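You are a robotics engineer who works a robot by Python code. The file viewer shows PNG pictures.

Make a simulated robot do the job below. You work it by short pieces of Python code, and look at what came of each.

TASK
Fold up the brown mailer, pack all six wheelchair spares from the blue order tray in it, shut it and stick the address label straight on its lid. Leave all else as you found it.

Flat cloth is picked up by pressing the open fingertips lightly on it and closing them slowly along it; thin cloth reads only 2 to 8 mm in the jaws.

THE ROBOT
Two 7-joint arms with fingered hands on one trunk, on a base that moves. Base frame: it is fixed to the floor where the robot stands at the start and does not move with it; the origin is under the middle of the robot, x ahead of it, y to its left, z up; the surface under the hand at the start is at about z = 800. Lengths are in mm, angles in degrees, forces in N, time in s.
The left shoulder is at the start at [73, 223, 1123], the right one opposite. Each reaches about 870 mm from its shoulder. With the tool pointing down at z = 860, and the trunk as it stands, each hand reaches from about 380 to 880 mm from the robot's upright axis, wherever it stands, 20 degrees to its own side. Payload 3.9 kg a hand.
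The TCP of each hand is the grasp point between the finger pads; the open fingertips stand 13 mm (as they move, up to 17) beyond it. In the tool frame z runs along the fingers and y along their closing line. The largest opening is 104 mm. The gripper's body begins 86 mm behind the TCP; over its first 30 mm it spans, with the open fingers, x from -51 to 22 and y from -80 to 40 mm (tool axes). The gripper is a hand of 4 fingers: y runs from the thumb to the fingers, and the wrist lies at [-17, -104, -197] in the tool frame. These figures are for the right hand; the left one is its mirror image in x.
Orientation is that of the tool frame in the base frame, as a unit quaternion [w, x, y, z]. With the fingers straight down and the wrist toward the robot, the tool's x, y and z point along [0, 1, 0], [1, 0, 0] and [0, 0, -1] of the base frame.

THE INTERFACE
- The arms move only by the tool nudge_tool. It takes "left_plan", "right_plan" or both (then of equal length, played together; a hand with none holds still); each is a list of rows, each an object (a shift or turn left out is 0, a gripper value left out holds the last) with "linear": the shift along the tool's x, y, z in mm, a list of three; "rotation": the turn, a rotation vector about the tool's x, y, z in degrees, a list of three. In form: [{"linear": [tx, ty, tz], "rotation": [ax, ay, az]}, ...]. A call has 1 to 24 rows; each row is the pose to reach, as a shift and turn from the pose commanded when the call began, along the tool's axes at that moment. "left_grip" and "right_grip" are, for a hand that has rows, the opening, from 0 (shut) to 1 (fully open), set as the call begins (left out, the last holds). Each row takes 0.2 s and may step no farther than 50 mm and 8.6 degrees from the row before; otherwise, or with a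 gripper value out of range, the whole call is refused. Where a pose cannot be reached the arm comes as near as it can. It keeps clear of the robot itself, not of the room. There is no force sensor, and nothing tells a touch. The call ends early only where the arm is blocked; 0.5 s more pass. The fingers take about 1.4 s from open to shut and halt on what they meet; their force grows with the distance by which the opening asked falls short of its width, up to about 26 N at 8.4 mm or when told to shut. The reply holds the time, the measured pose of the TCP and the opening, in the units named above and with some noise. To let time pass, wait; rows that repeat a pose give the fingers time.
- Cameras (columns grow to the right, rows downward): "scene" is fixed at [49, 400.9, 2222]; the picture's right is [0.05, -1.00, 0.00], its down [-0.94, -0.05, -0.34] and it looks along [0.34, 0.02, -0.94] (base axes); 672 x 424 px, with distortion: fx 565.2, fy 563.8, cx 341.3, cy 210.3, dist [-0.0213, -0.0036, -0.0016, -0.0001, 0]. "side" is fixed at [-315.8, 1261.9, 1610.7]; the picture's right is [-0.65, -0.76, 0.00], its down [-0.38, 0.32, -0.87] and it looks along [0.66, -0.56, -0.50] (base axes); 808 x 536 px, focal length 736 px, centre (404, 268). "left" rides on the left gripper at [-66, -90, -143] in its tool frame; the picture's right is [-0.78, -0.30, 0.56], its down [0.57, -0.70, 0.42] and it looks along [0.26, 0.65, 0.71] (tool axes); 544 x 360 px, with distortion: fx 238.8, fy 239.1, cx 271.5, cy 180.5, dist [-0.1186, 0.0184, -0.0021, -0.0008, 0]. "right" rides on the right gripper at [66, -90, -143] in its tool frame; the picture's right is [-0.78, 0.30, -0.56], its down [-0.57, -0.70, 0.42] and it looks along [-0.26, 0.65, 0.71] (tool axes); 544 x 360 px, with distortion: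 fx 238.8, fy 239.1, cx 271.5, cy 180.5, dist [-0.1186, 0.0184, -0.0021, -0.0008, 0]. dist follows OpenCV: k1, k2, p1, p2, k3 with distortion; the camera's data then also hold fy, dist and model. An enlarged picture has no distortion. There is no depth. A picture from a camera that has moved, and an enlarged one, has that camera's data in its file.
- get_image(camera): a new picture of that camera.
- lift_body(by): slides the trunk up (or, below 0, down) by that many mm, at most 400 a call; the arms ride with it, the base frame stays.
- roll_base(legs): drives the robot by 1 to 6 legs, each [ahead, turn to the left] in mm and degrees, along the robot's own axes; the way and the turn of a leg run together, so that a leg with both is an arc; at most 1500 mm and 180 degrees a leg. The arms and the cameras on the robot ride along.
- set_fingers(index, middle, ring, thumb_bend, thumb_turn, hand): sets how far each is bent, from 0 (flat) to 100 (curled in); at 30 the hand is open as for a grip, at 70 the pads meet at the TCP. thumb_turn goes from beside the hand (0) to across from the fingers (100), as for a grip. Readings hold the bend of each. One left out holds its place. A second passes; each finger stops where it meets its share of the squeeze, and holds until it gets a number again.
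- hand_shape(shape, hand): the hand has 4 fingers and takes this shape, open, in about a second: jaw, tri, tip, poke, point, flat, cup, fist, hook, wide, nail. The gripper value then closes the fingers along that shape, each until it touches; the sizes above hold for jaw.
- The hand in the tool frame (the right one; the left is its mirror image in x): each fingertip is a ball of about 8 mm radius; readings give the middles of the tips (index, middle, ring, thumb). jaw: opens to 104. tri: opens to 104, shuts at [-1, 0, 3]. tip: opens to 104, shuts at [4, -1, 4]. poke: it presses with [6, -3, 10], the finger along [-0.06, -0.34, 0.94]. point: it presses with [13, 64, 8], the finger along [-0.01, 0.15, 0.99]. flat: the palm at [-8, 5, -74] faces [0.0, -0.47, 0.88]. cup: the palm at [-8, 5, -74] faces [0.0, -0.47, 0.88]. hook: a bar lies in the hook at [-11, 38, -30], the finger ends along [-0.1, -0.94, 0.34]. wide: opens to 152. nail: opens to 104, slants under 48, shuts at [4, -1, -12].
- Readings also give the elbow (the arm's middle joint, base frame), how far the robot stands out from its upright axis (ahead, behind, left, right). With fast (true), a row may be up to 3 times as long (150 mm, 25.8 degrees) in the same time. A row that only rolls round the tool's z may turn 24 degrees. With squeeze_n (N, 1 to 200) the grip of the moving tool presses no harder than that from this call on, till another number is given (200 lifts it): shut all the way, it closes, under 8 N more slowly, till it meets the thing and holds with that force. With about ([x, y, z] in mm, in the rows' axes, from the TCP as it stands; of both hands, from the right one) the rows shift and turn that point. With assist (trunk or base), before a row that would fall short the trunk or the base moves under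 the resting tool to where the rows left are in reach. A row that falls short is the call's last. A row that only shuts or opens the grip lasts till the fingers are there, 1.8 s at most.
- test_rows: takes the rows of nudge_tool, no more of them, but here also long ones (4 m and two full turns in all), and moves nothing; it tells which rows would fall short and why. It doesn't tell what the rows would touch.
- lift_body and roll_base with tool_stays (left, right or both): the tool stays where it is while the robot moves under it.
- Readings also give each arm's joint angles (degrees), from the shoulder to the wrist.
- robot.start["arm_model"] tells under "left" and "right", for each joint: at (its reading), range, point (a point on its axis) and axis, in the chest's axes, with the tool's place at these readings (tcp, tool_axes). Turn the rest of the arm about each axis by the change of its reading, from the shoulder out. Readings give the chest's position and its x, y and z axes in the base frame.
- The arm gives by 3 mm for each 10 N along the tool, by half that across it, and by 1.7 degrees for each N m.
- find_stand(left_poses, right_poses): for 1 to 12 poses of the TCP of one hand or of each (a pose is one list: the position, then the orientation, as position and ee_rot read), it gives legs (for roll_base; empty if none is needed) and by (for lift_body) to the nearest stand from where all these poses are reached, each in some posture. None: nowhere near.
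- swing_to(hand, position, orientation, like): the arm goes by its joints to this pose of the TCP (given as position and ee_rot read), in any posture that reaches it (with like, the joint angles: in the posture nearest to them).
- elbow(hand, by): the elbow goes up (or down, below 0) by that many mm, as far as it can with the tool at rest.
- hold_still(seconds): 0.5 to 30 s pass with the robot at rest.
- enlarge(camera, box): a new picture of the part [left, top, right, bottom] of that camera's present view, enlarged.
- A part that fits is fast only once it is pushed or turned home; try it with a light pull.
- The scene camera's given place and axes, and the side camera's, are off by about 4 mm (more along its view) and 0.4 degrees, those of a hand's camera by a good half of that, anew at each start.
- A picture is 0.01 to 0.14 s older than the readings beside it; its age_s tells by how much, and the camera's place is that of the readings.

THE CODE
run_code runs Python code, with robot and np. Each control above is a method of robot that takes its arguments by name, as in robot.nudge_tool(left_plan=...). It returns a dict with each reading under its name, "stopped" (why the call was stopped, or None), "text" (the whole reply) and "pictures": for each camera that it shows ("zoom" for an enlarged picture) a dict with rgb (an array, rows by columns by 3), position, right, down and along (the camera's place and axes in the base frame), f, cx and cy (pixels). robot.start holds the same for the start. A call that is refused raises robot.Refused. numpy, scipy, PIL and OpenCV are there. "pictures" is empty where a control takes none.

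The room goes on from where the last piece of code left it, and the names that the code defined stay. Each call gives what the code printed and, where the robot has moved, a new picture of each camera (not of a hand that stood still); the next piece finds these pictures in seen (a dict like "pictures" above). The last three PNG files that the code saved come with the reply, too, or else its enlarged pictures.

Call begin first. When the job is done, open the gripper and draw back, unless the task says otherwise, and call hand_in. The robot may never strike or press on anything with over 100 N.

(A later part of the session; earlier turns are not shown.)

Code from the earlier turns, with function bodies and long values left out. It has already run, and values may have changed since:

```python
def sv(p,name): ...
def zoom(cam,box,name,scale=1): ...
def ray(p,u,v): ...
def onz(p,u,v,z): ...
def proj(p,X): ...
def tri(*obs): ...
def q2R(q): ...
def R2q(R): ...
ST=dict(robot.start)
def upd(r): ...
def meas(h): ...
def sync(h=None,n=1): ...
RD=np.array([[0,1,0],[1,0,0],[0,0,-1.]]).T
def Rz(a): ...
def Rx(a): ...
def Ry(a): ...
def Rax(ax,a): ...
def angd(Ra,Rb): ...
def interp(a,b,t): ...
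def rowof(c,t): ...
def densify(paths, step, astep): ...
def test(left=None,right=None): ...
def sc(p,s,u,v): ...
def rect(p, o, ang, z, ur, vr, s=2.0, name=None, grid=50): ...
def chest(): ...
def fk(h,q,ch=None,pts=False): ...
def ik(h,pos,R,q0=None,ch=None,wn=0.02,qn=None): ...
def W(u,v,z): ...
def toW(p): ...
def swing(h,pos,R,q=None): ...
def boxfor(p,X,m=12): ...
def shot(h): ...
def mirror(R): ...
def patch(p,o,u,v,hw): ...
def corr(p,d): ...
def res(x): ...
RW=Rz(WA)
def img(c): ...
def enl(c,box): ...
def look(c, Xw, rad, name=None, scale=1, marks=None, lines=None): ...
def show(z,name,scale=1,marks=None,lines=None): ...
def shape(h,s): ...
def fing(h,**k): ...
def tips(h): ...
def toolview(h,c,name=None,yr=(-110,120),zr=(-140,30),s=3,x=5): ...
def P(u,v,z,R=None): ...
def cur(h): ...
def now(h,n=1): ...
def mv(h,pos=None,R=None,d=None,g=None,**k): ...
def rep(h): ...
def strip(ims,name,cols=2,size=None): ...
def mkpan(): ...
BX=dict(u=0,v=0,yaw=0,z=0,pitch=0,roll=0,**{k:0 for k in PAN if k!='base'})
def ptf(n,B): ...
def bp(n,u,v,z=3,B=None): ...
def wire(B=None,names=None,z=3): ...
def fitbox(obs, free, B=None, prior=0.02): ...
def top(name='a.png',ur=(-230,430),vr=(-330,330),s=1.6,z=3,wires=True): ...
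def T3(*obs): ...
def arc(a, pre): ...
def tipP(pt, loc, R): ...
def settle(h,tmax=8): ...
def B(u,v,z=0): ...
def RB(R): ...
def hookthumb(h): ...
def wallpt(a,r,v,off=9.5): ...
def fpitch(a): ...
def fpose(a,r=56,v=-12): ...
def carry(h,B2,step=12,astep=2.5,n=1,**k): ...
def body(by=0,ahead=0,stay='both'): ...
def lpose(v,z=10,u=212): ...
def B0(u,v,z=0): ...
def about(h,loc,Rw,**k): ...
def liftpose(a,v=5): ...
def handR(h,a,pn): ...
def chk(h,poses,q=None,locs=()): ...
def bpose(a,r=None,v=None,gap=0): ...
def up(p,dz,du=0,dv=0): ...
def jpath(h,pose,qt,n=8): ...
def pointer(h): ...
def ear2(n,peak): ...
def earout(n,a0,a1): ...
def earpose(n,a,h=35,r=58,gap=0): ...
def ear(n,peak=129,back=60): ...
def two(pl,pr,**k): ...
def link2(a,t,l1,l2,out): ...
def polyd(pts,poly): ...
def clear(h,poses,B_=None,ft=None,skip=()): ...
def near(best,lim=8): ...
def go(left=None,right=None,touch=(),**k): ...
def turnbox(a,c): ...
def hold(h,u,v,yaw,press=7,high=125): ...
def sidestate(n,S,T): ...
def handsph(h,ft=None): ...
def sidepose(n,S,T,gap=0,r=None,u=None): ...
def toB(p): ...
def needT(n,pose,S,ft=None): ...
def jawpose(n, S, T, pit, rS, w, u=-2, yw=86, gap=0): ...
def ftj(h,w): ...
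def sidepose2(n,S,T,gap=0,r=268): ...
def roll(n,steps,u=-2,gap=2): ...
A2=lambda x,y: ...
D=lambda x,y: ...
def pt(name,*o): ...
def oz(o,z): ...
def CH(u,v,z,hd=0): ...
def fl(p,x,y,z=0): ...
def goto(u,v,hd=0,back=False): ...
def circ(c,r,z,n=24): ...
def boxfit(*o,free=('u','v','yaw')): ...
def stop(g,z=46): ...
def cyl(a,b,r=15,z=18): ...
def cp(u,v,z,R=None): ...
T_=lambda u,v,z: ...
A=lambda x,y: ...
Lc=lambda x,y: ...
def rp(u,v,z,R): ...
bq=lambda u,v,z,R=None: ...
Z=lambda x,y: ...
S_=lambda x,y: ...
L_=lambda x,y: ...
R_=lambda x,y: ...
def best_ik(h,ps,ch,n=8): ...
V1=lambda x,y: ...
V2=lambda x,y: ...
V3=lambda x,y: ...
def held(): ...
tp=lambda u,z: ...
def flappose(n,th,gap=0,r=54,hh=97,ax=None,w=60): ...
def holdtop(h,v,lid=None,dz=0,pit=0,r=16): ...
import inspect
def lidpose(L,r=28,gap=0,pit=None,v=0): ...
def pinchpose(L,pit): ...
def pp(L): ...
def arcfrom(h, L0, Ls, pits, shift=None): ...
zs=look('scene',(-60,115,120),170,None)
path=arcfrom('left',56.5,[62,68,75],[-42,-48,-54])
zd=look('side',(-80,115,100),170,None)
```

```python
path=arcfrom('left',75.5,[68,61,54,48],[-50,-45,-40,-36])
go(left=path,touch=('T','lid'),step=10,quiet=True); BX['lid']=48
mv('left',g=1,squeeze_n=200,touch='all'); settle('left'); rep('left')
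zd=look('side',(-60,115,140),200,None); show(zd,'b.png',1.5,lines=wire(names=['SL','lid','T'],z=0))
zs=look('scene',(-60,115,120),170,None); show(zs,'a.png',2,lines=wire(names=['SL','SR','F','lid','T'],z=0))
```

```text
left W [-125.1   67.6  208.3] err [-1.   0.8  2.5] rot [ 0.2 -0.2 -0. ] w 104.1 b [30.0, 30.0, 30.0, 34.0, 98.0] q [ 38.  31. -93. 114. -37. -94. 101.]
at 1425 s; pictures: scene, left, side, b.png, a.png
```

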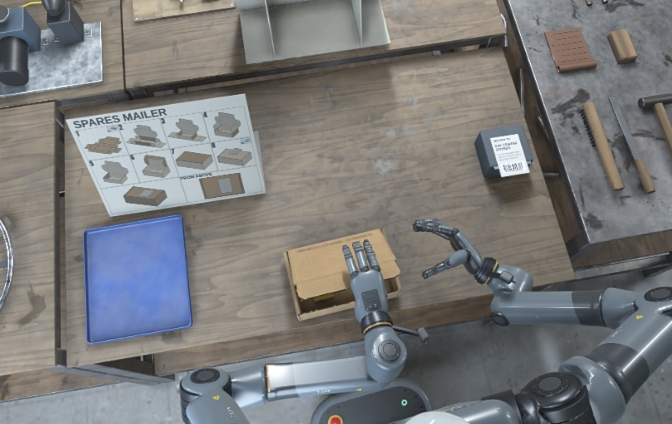

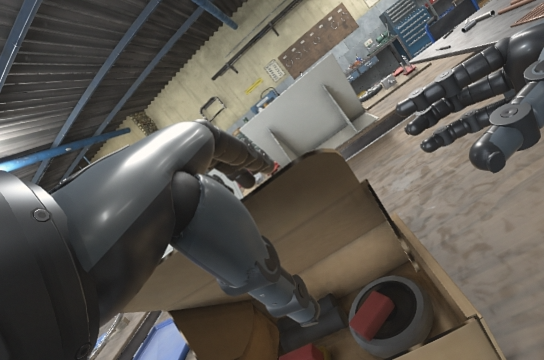

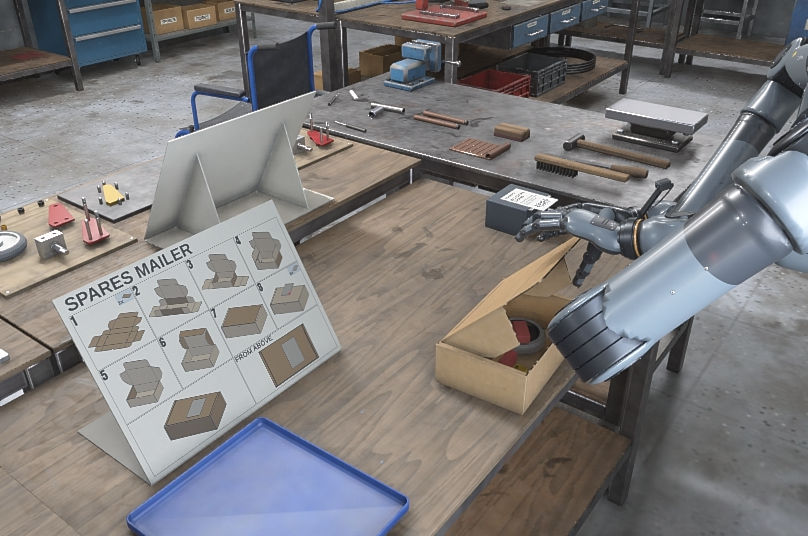

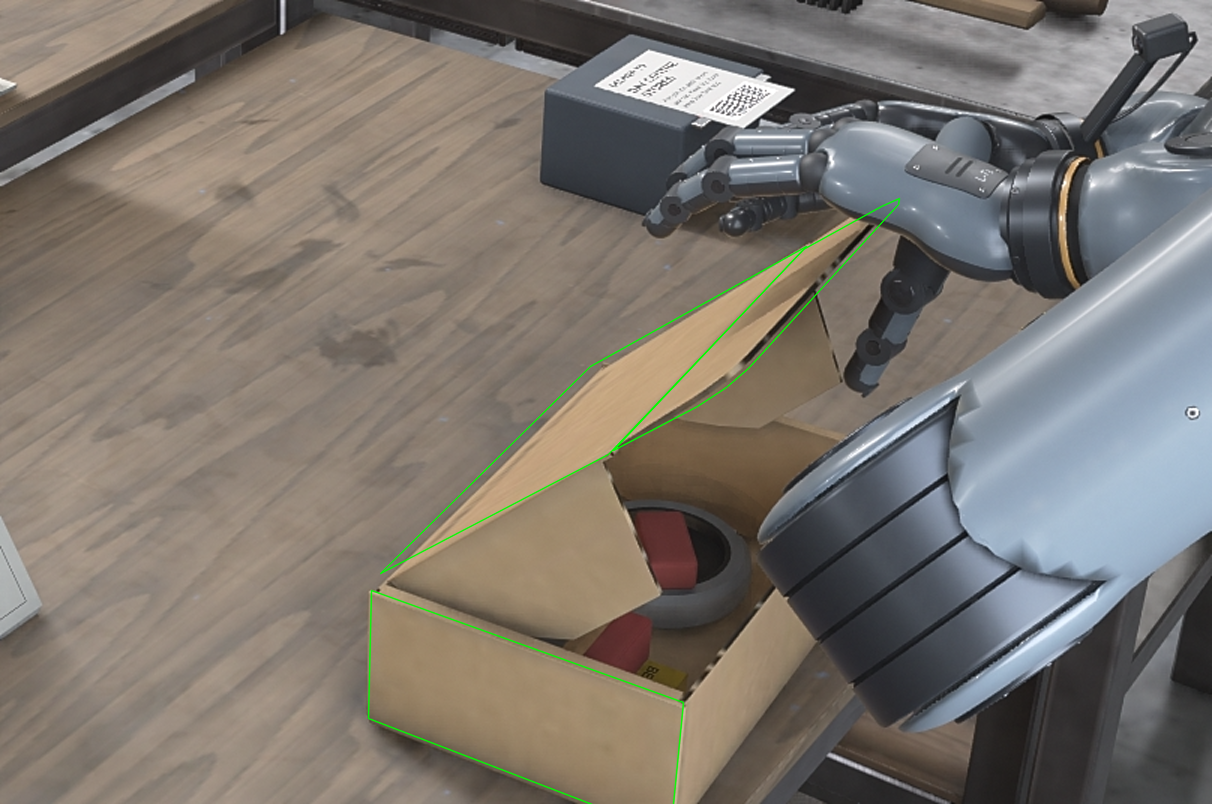

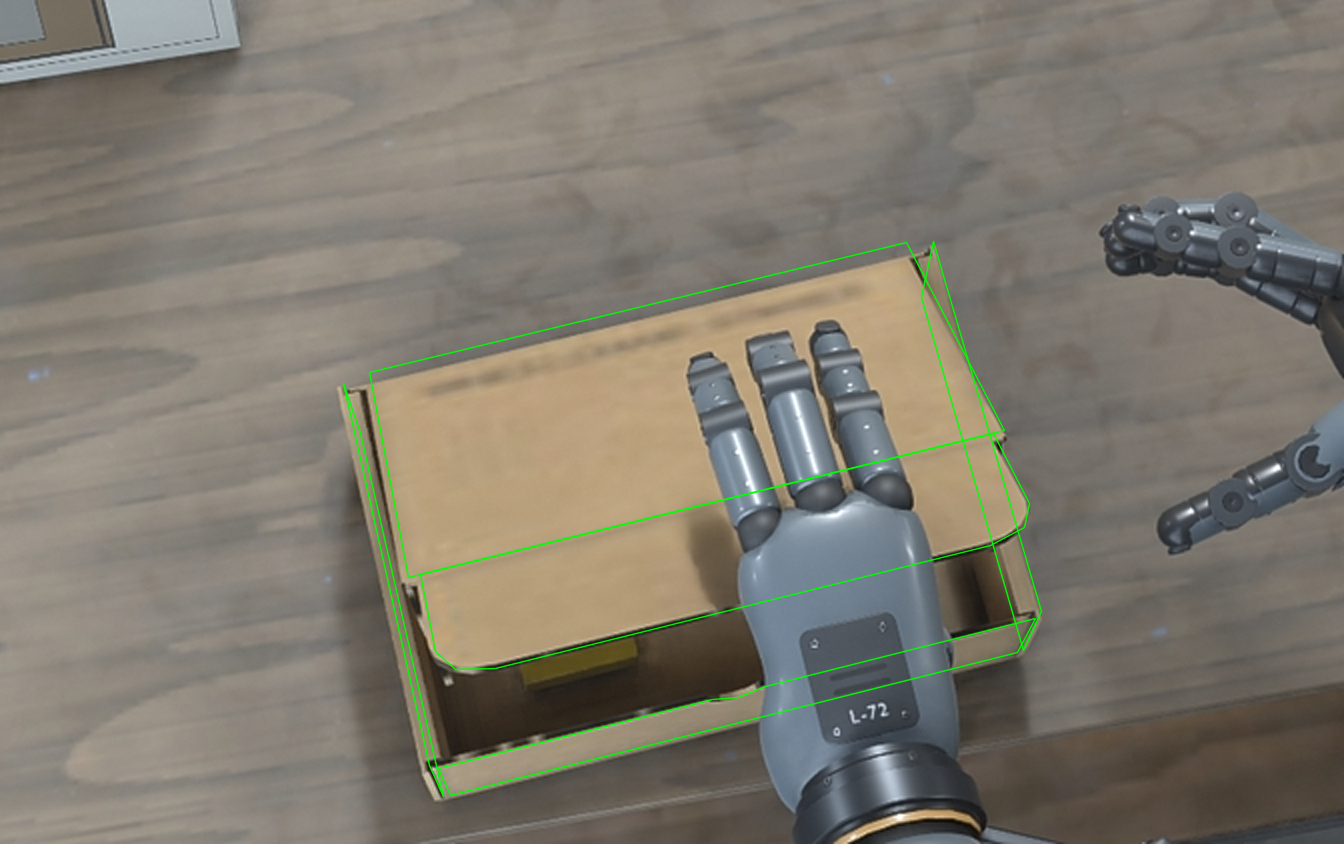

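```python
BX.update(u=-82.5,v=114,yaw=3.2,lid=48)
mv('left',d=[-25,0,25]); mv('left',d=[0,120,0]); mv('left',d=[20,130,10]); rep('left')
BT=dict(BX,u=-45,yaw=1.5)
def backstop(b,gap=0,z=68,vc=0,lean=0):
    R=Rz(b['yaw'])@Rz(-90-5.7)@Ry(lean)@RD
    Rb,t=ptf('base',b); pt=Rb@np.array([84+8.5+gap,vc-60,z])+t
    return tipP(pt,[-12,59,3],R)
p=backstop(BT); Rw=RW.T@p[1]; print([ (Rz(-BT['yaw'])@(toW(p[0]+p[1]@t)-[BT['u'],BT['v'],0])).round(1) for t in np.array(ST['left_fingertips'])])
print({k:v[:2] for k,v in clear('left',[p],BT).items() if v[0]<40})
chk('left',[P(0,364,300,Rz(-45)@RD),up(p,200),p])
def tuckpose(a,T,r=48,gap=0,pit=-15,b=None,v=0,yaw=0):
    b=dict(b or BX,lid=90-b_B-a+1.2 if False else 91.2-a,T=T); pt=bp('T',318.5+r,v,-8-gap,b)
    return tipP(pt,[0.5,59.5,3.5],Rz(b['yaw']+yaw)@Ry(pit)@RD)
b_B=0
seq=[(42,0),(20,0),(2,0),(2,30),(3,55),(6,70),(12,84),(20,93),(28,102),(29,108),(24,106),(20,103)]
ps=[tuckpose(a,T,b=BT) for a,T in seq]
chk('right',ps,q=np.array([45,35,-70,115,20,-80,80.]),locs=[[0,60,4],[0,-60,1]])
for (a,T),p in zip(seq,ps): print(a,T,{k:v[:2] for k,v in clear('right',[p],dict(BT,lid=91.2-a,T=T)).items() if v[0]<15})
```

```text
left W [-130.2  314.4  245.9] err [-1.1 -2.3  5.1] rot [ 0.2 -0.2 -0. ] w 104.1 b [30.0, 30.0, 30.0, 34.0, 98.0] q [ 35.  88. -91. 136. -45. -65. 124.]
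[array([ 92.6, -60. ,  68.1]), array([114.9, -63.1,  67.6]), array([139.1, -64. ,  70.1]), array([116.4,  57. ,  69.8])]
{'B': (0.7, 'indextip'), 'lid': (0.7, 'index')}
[ 78.  82. -95.  89. -48.  39. 131.] e0/0 wr [-62. 450. 497.] el [-377.  553.  589.] cam [-110.  381.  443.] []
[ 82.  30. -92.  43. -38.  66.  94.] e0/0 wr [ 90. 217. 468.] el [-218.  363.  521.] cam [  6. 209. 414.] []
[  70.    7. -144.   15.   19.   59.   67.] e7/3 wr [ 72. 218. 272.] el [-241.  284.  411.] cam [  6. 209. 214.] []
[  38.   35.  -86.  129.  -13. -102.   97.] e0/0 wr [-319.   90.  377.] el [-284. -253.  338.] cam [-293.  173.  329.] [array([-108.,  112.,  225.]), array([-225.,  109.,  197.])]
[  33.   33.  -95.  123.  -22. -100.  104.] e0/0 wr [-362.   88.  311.] el [-308. -253.  317.] cam [-337.  172.  263.] [array([-152.,  111.,  160.]), array([-269.,  108.,  132.])]
[  30.   31. -100.  113.  -26.  -95.  110.] e0/0 wr [-378.   88.  248.] el [-323. -248.  304.] cam [-352.  171.  200.] [array([-167.,  110.,   97.]), array([-284.,  107.,   69.])]
[  29.   30. -101.  109.  -27.  -92.  113.] e0/0 wr [-377.   88.  223.] el [-327. -245.  301.] cam [-351.  172.  175.] [array([-166.,  110.,   72.]), array([-283.,  107.,   44.])]
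[  29.   29. -101.  105.  -26.  -89.  114.] e0/0 wr [-367.   88.  208.] el [-326. -242.  300.] cam [-341.  172.  160.] [array([-157.,  111.,   57.]), array([-273.,  108.,   29.])]
[  30.   30. -100.  105.  -26.  -89.  113.] e0/0 wr [-359.   89.  209.] el [-323. -242.  302.] cam [-333.  172.  161.] [array([-148.,  111.,   58.]), array([-265.,  108.,   30.])]
[ 31.  31. -99. 107. -24. -89. 112.] e0/0 wr [-350.   89.  222.] el [-318. -244.  307.] cam [-325.  172.  174.] [array([-140.,  111.,   71.]), array([-257.,  108.,   43.])]
[ 32.  32. -97. 111. -23. -90. 110.] e0/0 wr [-344.   89.  243.] el [-312. -248.  312.] cam [-318.  172.  195.] [array([-133.,  111.,   91.]), array([-250.,  108.,   63.])]
[ 33.  33. -95. 114. -21. -91. 108.] e0/0 wr [-334.   89.  262.] el [-306. -251.  318.] cam [-308.  173.  214.] [array([-124.,  111.,  111.]), array([-240.,  108.,   83.])]
[ 34.  33. -95. 113. -21. -91. 108.] e0/0 wr [-329.   89.  263.] el [-304. -251.  319.] cam [-303.  173.  215.] [array([-118.,  112.,  112.]), array([-235.,  109.,   84.])]
[ 33.  32. -96. 111. -22. -90. 109.] e0/0 wr [-332.   89.  250.] el [-307. -249.  316.] cam [-307.  173.  202.] [array([-122.,  111.,   99.]), array([-239.,  108.,   70.])]
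[ 32.  32. -97. 110. -22. -89. 110.] e0/0 wr [-336.   89.  239.] el [-310. -247.  313.] cam [-310.  173.  191.] [array([-125.,  111.,   88.]), array([-242.,  108.,   60.])]
42 0 {'T': (-2.0, 'indextip')}
20 0 {'T': (-1.1, 'indextip')}
2 0 {'T': (-0.5, 'middletip')}
2 30 {'T': (-0.5, 'middletip')}
3 55 {'T': (-0.3, 'middletip')}
6 70 {'F': (12.3, 'middletip'), 'T': (-0.3, 'middletip')}
12 84 {'F': (3.8, 'middletip'), 'T': (-0.2, 'middletip')}
20 93 {'F': (4.4, 'middletip'), 'T': (-0.2, 'middletip')}
28 102 {'T': (-0.2, 'middletip')}
29 108 {'T': (-0.1, 'middletip')}
24 106 {'F': (10.5, 'indextip'), 'lid': (13.8, 'middle'), 'T': (-0.1, 'middletip')}
20 103 {'F': (-0.4, 'middletip'), 'lid': (13.0, 'middle'), 'T': (-0.1, 'middletip')}
at 1429 s; pictures: scene, left, side
```

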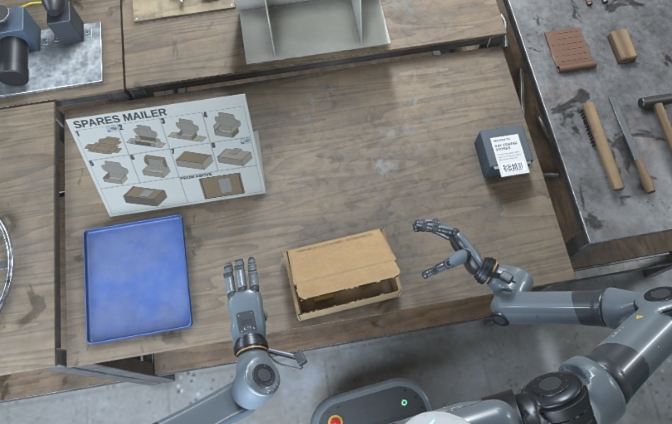

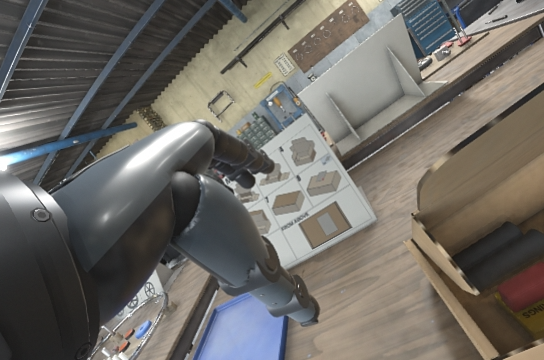

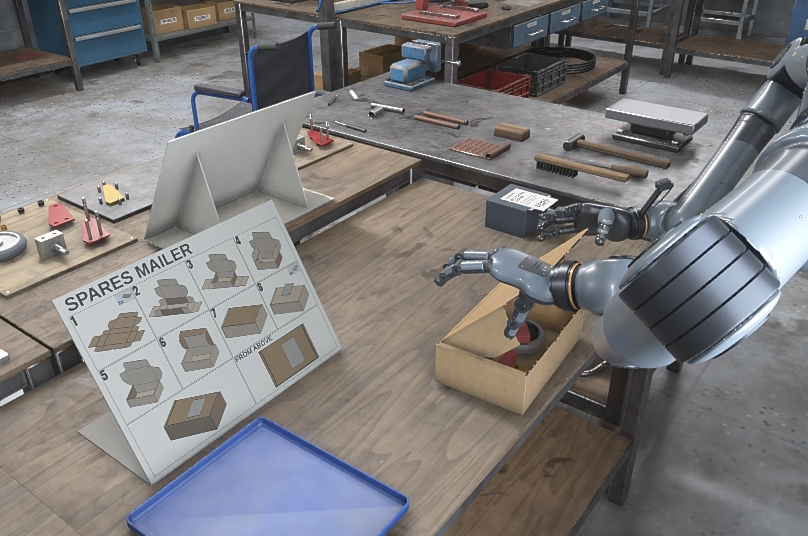

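```python
BT=dict(BX,u=-60,yaw=1.5)
def backstop(b,gap=0,z=62,vc=0,lean=15,tw=5.7):
    R=Rz(b['yaw'])@Ry(-lean)@Rz(-90+tw)@RD
    Rb,t=ptf('base',b); pt=Rb@np.array([83+9+(80-z)*np.tan(np.radians(lean))+gap,vc-60,z])+t
    return tipP(pt,[-12,59,3],R)
for tw in (5.7,9):
    p=backstop(BT,tw=tw); print([ (Rz(-BT['yaw'])@(toW(p[0]+p[1]@t)-[BT['u'],BT['v'],0])).round(1) for t in np.array(ST['left_fingertips'])])
    nm,C,rad=handsph('left'); X=np.array([Rz(-BT['yaw'])@(toW(p[0]+p[1]@c)-[BT['u'],BT['v'],0]) for c in C])
    for f in ('index','thumb'):
        print(f,[ (x.round(),r) for n,x,r in zip(nm,X,rad) if n.startswith(f) and x[2]<110])
    print({k:v[:2] for k,v in clear('left',[p],BT).items() if v[0]<40})
chk('left',[P(-60,330,280,Rz(-30)@Ry(-20)@RD),P(0,260,280,Ry(-15)@Rz(-60)@RD),up(p,180),up(p,90),p])
```

```text
[array([ 96.9, -60. ,  62.1]), array([118.7, -58.7,  67.5]), array([141.2, -54.7,  76.1]), array([96.7, 59.4, 63.8])]
index [(array([ 86., -46., 101.]), np.float64(9.5)), (array([ 90., -51.,  88.]), np.float64(8.5)), (array([ 93., -55.,  75.]), np.float64(8.5)), (array([ 97., -60.,  62.]), np.float64(8.0))]
thumb [(array([ 85.,  49., 101.]), np.float64(10.0)), (array([89., 53., 89.]), np.float64(10.0)), (array([93., 56., 76.]), np.float64(10.0)), (array([97., 59., 64.]), np.float64(8.0))]
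{'B': (-1.1, 'thumb'), 'lid': (-5.9, 'cam'), 'T': (5.2, 'cam'), 'fL': (15.7, 'cam')}
[array([ 96.9, -60. ,  62.1]), array([118.6, -57.4,  67.4]), array([140.8, -52. ,  76. ]), array([90. , 59.2, 62. ])]
index [(array([ 85., -46., 100.]), np.float64(9.5)), (array([ 89., -51.,  88.]), np.float64(8.5)), (array([ 93., -55.,  75.]), np.float64(8.5)), (array([ 97., -60.,  62.]), np.float64(8.0))]
thumb [(array([ 79.,  49., 100.]), np.float64(10.0)), (array([83., 52., 87.]), np.float64(10.0)), (array([86., 56., 75.]), np.float64(10.0)), (array([90., 59., 62.]), np.float64(8.0))]
{'B': (-7.5, 'thumb'), 'lid': (-12.8, 'cam'), 'T': (-2.0, 'cam'), 'fL': (17.6, 'cam')}
[ 44.  97. -75. 118. -34.   0. 117.] e0/0 wr [-195.  427.  429.] el [-469.  581.  571.] cam [-209.  340.  384.] []
[ 72.  77. -88.  98. -59.  25. 125.] e0/0 wr [-87. 359. 460.] el [-356.  545.  563.] cam [-136.  305.  392.] []
[ 77.  48. -89.  77. -59.  33. 116.] e0/0 wr [-15. 221. 436.] el [-255.  449.  527.] cam [-77. 192. 363.] []
[ 68.  41. -89.  69. -59.  29. 107.] e0/0 wr [-15. 221. 346.] el [-256.  432.  470.] cam [-77. 192. 273.] []
[ 57.  31. -85.  55. -55.  27.  93.] e0/0 wr [-15. 221. 256.] el [-267.  400.  405.] cam [-77. 192. 183.] []
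at 1429 s; pictures: none, as the robot has not moved
```

```python
p=backstop(BT,z=66,lean=6,tw=5.2)
print({k:v[:2] for k,v in clear('left',[p],BT).items() if v[0]<40})
go(left=[P(-60,330,280,Rz(-30)@Ry(-20)@RD),P(10,240,290,Ry(-10)@Rz(-60)@RD),up(p,190),up(p,90),p],quiet=True); rep('left'); print(tips('left'))
pbs=p
def frontpush(b,gap=0,z=45,v=0,pit=-15):
    return tipP(bp('F',-81-z,v,-8-gap,b),[0.5,59.5,3.5],Rz(b['yaw'])@Ry(pit)@RD)
chk('right',[P(-130,-130,280,Ry(-15)@RD),P(-260,-60,150,Ry(-15)@RD),frontpush(BX,15),frontpush(BT)],q=np.array([45,35,-70,115,20,-80,80.]))
chk('right',[P(-130,-130,280,Rz(45)@Ry(-15)@RD),P(-130,-130,280,Ry(-15)@RD)])
print(np.array(ST['right_joint angles']), cur('right'))
```

```text
{'B': (-1.1, 'thumb'), 'lid': (-1.3, 'thumb'), 'T': (25.9, 'cam'), 'fL': (31.8, 'cam')}
left W [ 39.2 115.8  68.5] err [-0.5 -0.6 -1.2] rot [-0.1  0.1  0.2] w 104.1 b [30.0, 30.0, 30.0, 34.0, 98.0] q [ 61.  25. -88.  42. -47.  41.  89.]
[[ 34.8  55.8  65. ]
 [ 57.2  57.6  66.8]
 [ 80.6  62.1  71.7]
 [ 32.4 175.2  66.7]]
[-18. -20. -18. 141. -29. -78.  -4.] e21/6 wr [-253. -121.  445.] el [-538.  -44.  265.] cam [-254.  -64.  395.] []
[-63.   8. -38. 137. -51. -31.  39.] e0/0 wr [-412.  -77.  313.] el [-741. -149.  380.] cam [-384.    6.  265.] []
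[-42.  -2. -46.  98. -81. -36.  73.] e0/0 wr [-398.   79.  197.] el [-660. -115.  299.] cam [-374.  163.  149.] []
[-37.  -7. -43.  95. -78. -37.  69.] e0/0 wr [-361.   89.  197.] el [-636.  -94.  287.] cam [-335.  172.  149.] []
[  89.  118. -132.  141.    3.   -0.   66.] e0/0 wr [-225. -249.  443.] el [-471. -423.  617.] cam [-264. -171.  395.] []
[  91.  108. -144.  141.  -34.  -39.  130.] e31/11 wr [-269. -195.  405.] el [-423. -422.  614.] cam [-254.  -64.  395.] []
[ 29.7  75.8 -89.9 110.   70.   51.   74.1] (array([-93.8, -67.3, 189.5]), array([[ 0. ,  1. ,  0.1],
       [ 0. , -0.1,  1. ],
       [ 1. ,  0. ,  0. ]]))
at 1433 s; pictures: scene, left, side
```

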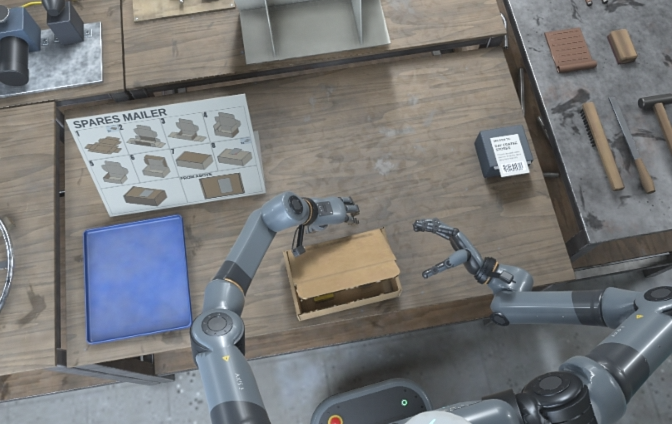

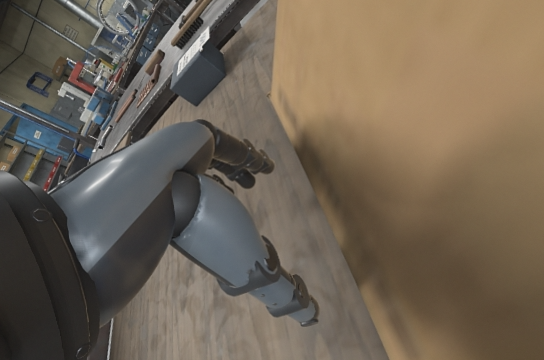

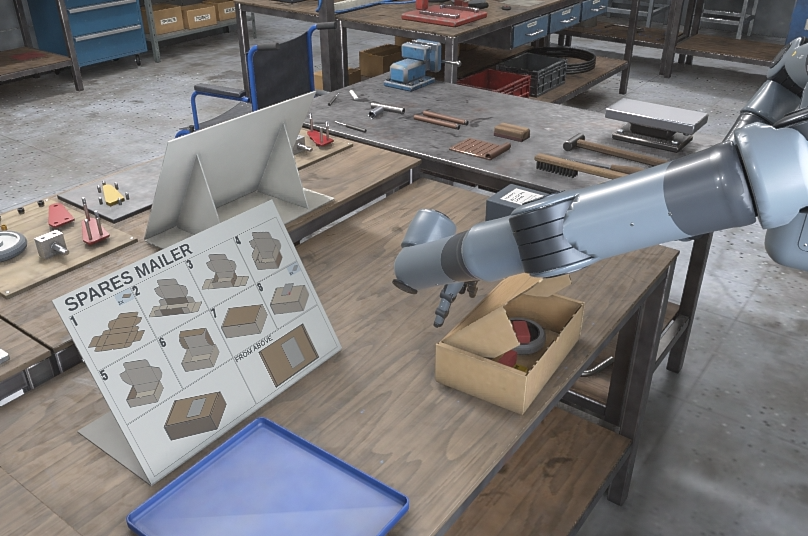

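```python
mv('right',[-70,-170,220]); rep('right')
q0=np.array(ST['right_joint angles'])
tgt=P(-70,-110,200,Ry(-15)@RD)
q1,e,a=ik('right',tgt[0],tgt[1],np.array([45,50,-85,115,-15,-75,100.])); print(q1.round(),e,a)
for s in np.linspace(0,1,9):
    q=q0+(q1-q0)*s; r=fk('right',q,pts=True); 
    c=clear('right',[(r[0],r[1])]); print(toW(r[0]).round(),'el',toW(r[2][3]).round(),min(c.items(),key=lambda kv:kv[1][0]))
chk('right',[P(-200,-70,180,Ry(-15)@RD),P(-270,0,110,Ry(-15)@RD),frontpush(BX,15),frontpush(BT)],q=q1)
```

```text
right W [ -71.6 -173.   221. ] err [-1.6 -3.   1. ] rot [-0.1  0.   0.2] w 103.0 b [31.0, 30.0, 30.0, 30.0, 98.0] q [ 31.  85. -91. 103.  60.  58.  92.]
[ 38.  84. -83. 134.  -9. -60. 108.] 0.005178931116743178 0.0023425715762579254
[ -72. -173.  221.] el [-377. -418.  498.] ('table', (149.0, 'wrist', 0))
[ -92. -125.  189.] el [-375. -418.  499.] ('lid', (115.3, 'middletip', 0))
[-113.  -94.  159.] el [-372. -417.  500.] ('lid', (68.5, 'indextip', 0))
[-130.  -78.  135.] el [-369. -416.  501.] ('fR', (48.7, 'indextip', 0))
[-136.  -74.  118.] el [-367. -415.  502.] ('SR', (41.5, 'indextip', 0))
[-130.  -79.  114.] el [-364. -414.  503.] ('SR', (44.3, 'indextip', 0))
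[-114.  -89.  125.] el [-362. -414.  504.] ('fR', (61.5, 'indextip', 0))
[ -92. -100.  154.] el [-359. -413.  506.] ('T', (76.5, 'cam', 0))
[ -70. -110.  200.] el [-357. -412.  507.] ('T', (80.5, 'cam', 0))
[-27.  48. -44. 141. -38. -63.  71.] e0/0 wr [-352.  -87.  343.] el [-575. -349.  342.] cam [-324.   -4.  295.] []
[-29.  38. -60. 126. -59. -63.  82.] e0/0 wr [-422.  -17.  273.] el [-602. -305.  316.] cam [-394.   66.  225.] []
[-18.  19. -65. 100. -61. -61.  85.] e0/0 wr [-398.   79.  197.] el [-557. -218.  259.] cam [-374.  163.  149.] []
[-14.  15. -62.  97. -58. -61.  83.] e0/0 wr [-361.   89.  197.] el [-537. -201.  251.] cam [-335.  172.  149.] []
at 1435 s; pictures: scene, right, side
```

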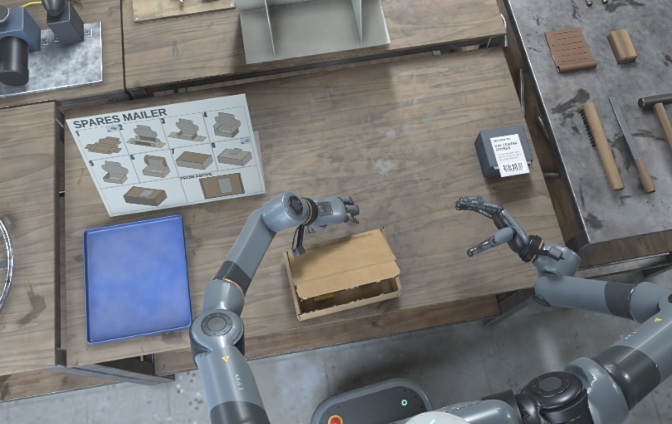

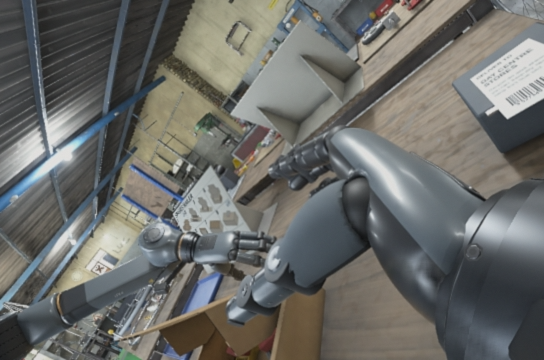

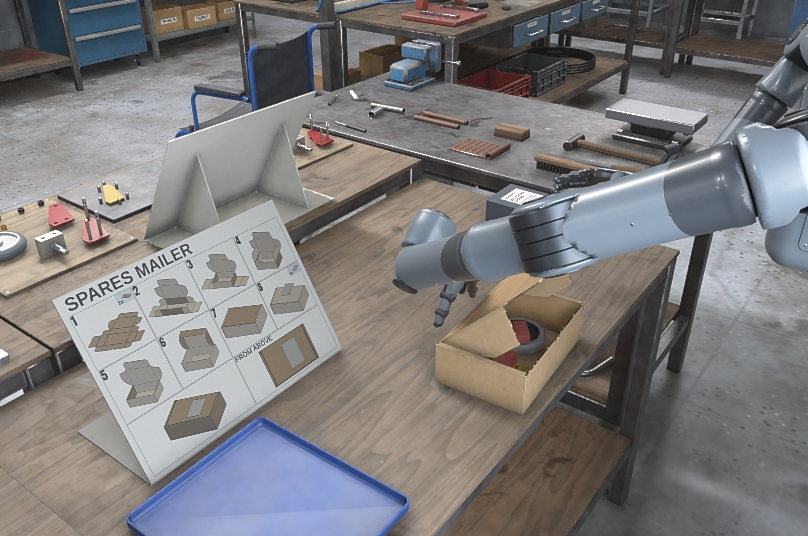

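```python
tgt=P(-50,-150,205,Ry(-15)@RD)
q1,e,a=ik('right',tgt[0],tgt[1],q1)
swing('right',tgt[0],tgt[1],q1)
R=Ry(-15)@RD
path=[P(-110,-110,110,R),P(-215,-75,70,R),P(-262,-10,55,R),frontpush(BX,20)]
chk('right',path)
go(right=path,quiet=True); rep('right'); print(tips('right'))
```

```text
right swing None [ -50.6 -150.4  205.1] [-0.4 -0.6  0.1] 0.1 [ 35.   90.7 -78.2 132.1  -7.2 -51.3 107.2]
[ 26.  76. -85. 125. -25. -61. 114.] e0/0 wr [-262. -127.  273.] el [-370. -406.  445.] cam [-234.  -44.  225.] []
[ 16.  67. -92. 125. -40. -73. 117.] e0/0 wr [-367.  -92.  233.] el [-397. -394.  394.] cam [-339.   -9.  185.] []
[ 13.  52. -96. 121. -43. -83. 113.] e0/0 wr [-414.  -27.  218.] el [-405. -352.  331.] cam [-386.   56.  170.] []
[ 16.  30. -95. 106. -38. -86. 107.] e0/0 wr [-403.   79.  197.] el [-387. -257.  271.] cam [-379.  163.  149.] []
right W [-253.   104.4   33.6] err [-1.   0.4 -0.2] rot [-0.2 -0.1 -0.1] w 103.0 b [31.0, 30.0, 30.0, 30.0, 98.0] q [ 15.  30. -94. 105. -39. -85. 106.]
[[-198.2  119.7   45.5]
 [-194.1   96.7   45.2]
 [-194.7   72.9   48.5]
 [-310.5  101.    16.8]]
at 1441 s; pictures: scene, right, side
```

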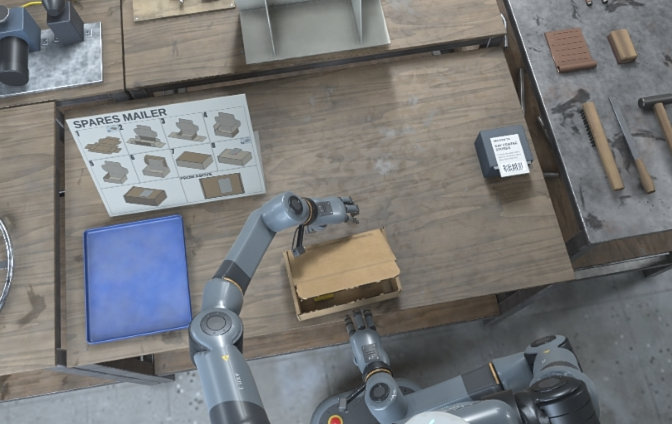

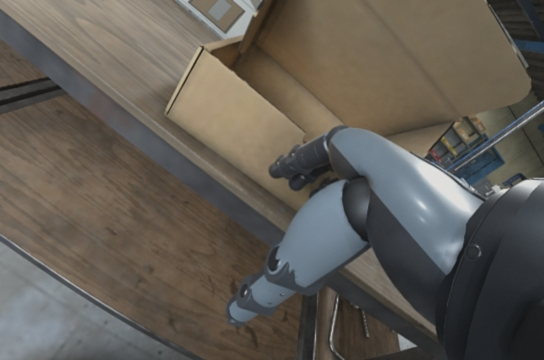

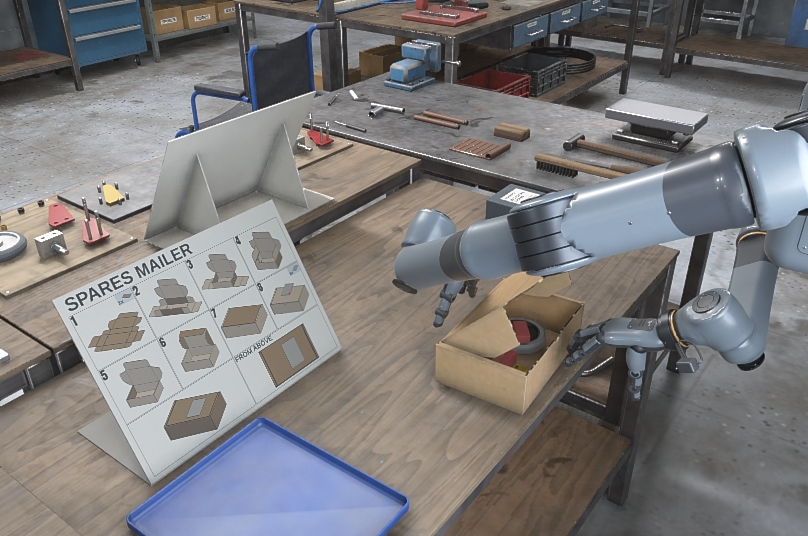

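```python
go(right=[frontpush(BX,8,v=16),frontpush(BX,0,v=16),frontpush(BT,-1.5,v=16)],touch=('F','eFL','eFR'),step=5,quiet=True); rep('right'); rep('left'); print(tips('right'))
go(right=[frontpush(BT,20,v=16)],touch='all',quiet=True)
BX.update(u=BT['u'],yaw=BT['yaw'])
zd=look('side',(-60,115,100),200,None); show(zd,'b.png',1.5,lines=wire(names=['SL','F'],z=0))
zs=look('scene',(-60,115,100),170,None); show(zs,'a.png',2,lines=wire(names=['SL','SR','F'],z=0))
```

```text
right W [-209.2  125.3   33. ] err [-0.5 -0.3 -1.3] rot [-0.1 -0.2  0.3] w 103.0 b [31.0, 30.0, 30.0, 30.0, 98.0] q [ 18.  25. -90. 100. -34. -83. 105.]
left W [ 39.7 116.1  70.1] err [ 0.  -0.3  0.4] rot [-0.1 -0.1 -0.1] w 104.1 b [30.0, 30.0, 30.0, 34.0, 98.0] q [ 62.  26. -90.  43. -45.  40.  89.]
[[-154.1  139.3   45.1]
 [-150.6  116.    44.4]
 [-151.7   92.5   48. ]
 [-266.7  123.3   16.1]]
at 1446 s; pictures: scene, right, left, side, b.png, a.png
```

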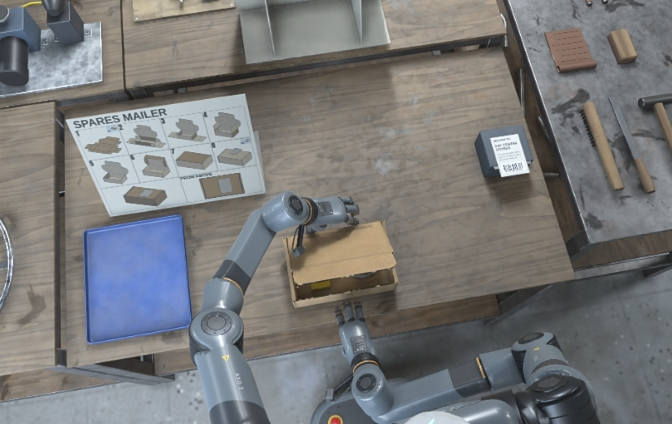

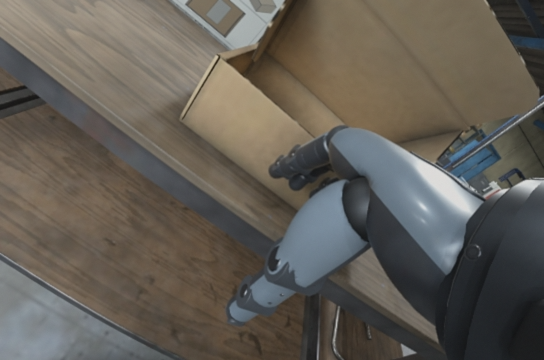

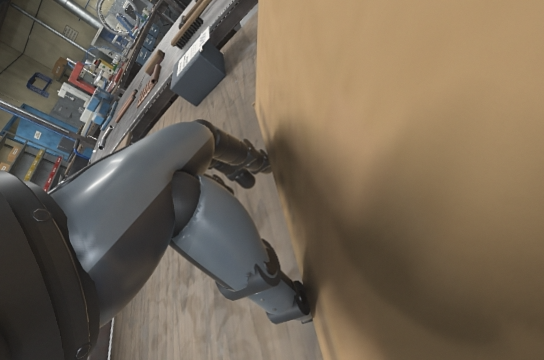

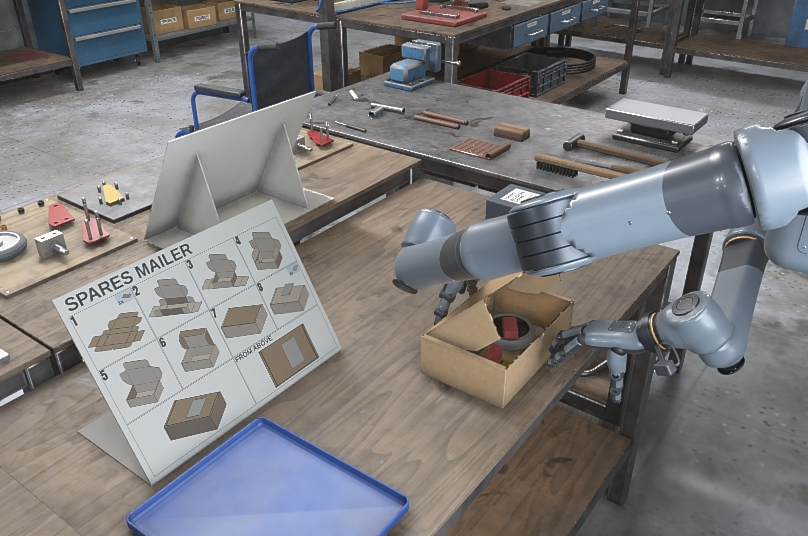

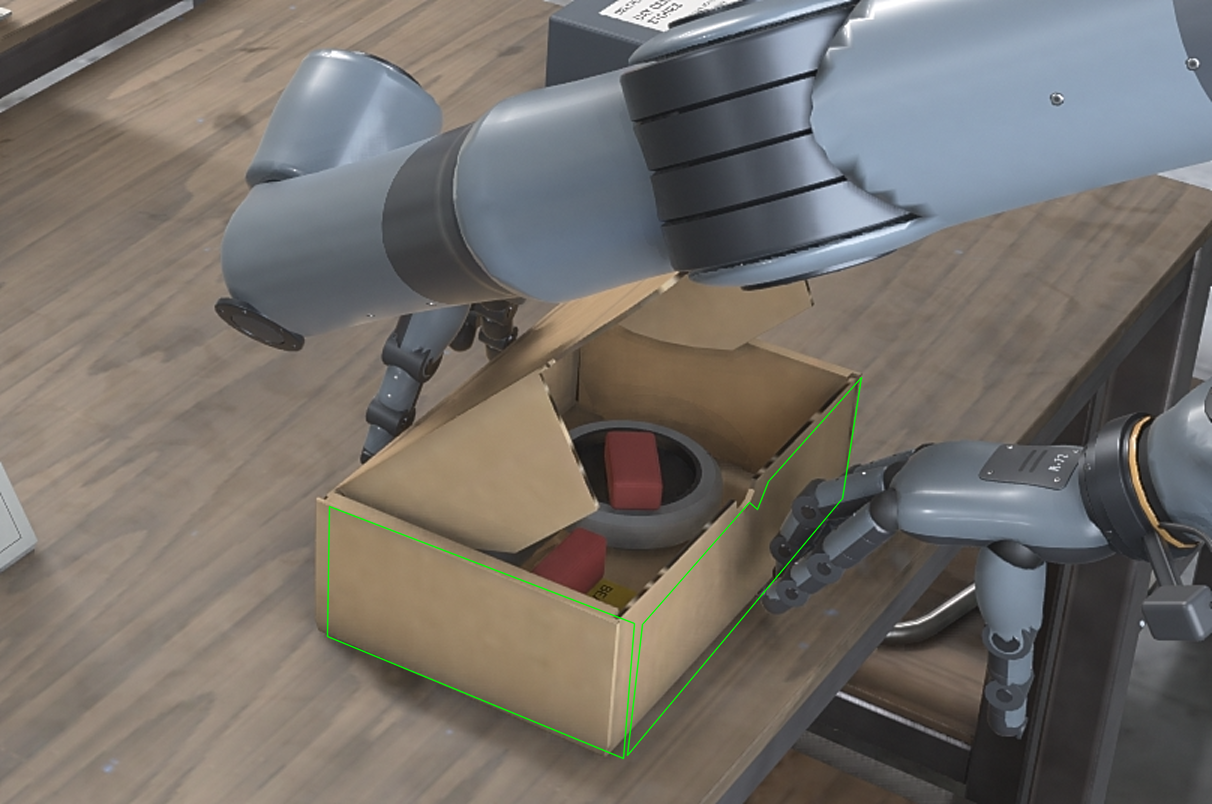

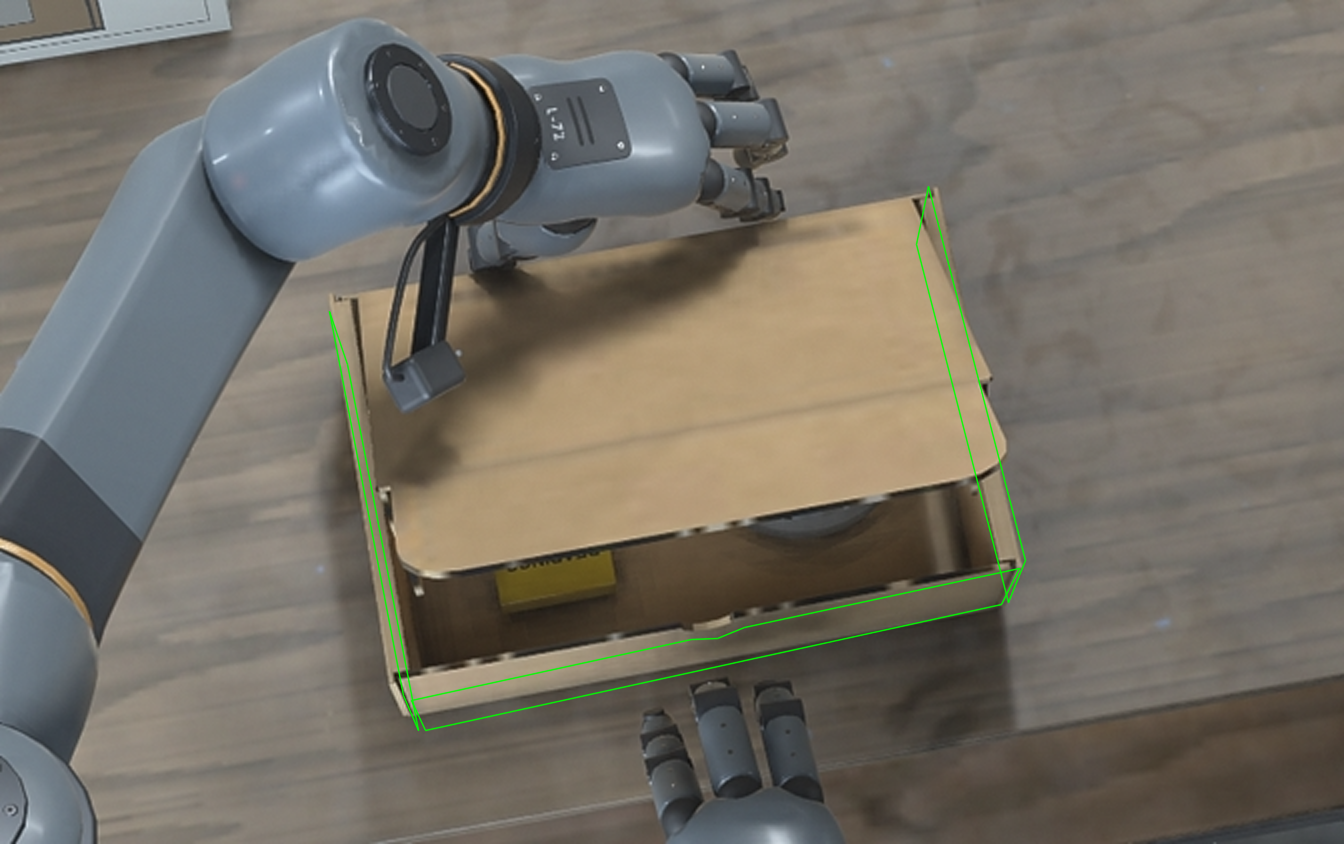

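```python
boxfit((zs,2,391,680,'SL',-82,205,0),(zs,2,1018,560,'SR',-82,-205,0),(zs,2,330,296,'SL',82,205,0),(zs,2,938,188,'SR',82,-205,0),
 (zd,1.5,619,622,'SL',-82,205,0),(zd,1.5,317,499,'SL',82,205,0),(zd,1.5,858,374,'SR',-82,-205,0))
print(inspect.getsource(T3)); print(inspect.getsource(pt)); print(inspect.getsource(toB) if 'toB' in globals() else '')
print('model hinge',bp('lid',160.5,0,1.5)-[BX['u'],BX['v'],0],'rim',bp('F',-158.5,50,1.5)-[BX['u'],BX['v'],0])
show(zd,'b.png',1.5,lines=wire(names=['SL','F','lid','T','fL'],z=0)); show(zs,'a.png',2,lines=wire(names=['SL','SR','F','lid','T'],z=0))
pr=img('right'); show(pr,'c.png',2,lines=wire(names=['SL','F','lid','T','fL'],z=0))
```

```text
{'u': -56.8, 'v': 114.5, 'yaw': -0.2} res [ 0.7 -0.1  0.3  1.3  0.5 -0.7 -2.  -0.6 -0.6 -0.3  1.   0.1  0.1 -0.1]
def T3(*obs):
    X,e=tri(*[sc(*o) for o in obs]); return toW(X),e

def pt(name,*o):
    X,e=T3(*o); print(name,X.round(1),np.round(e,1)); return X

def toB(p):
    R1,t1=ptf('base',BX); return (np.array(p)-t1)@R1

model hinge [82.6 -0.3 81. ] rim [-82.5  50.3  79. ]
at 1448 s; pictures: b.png, a.png, c.png
```

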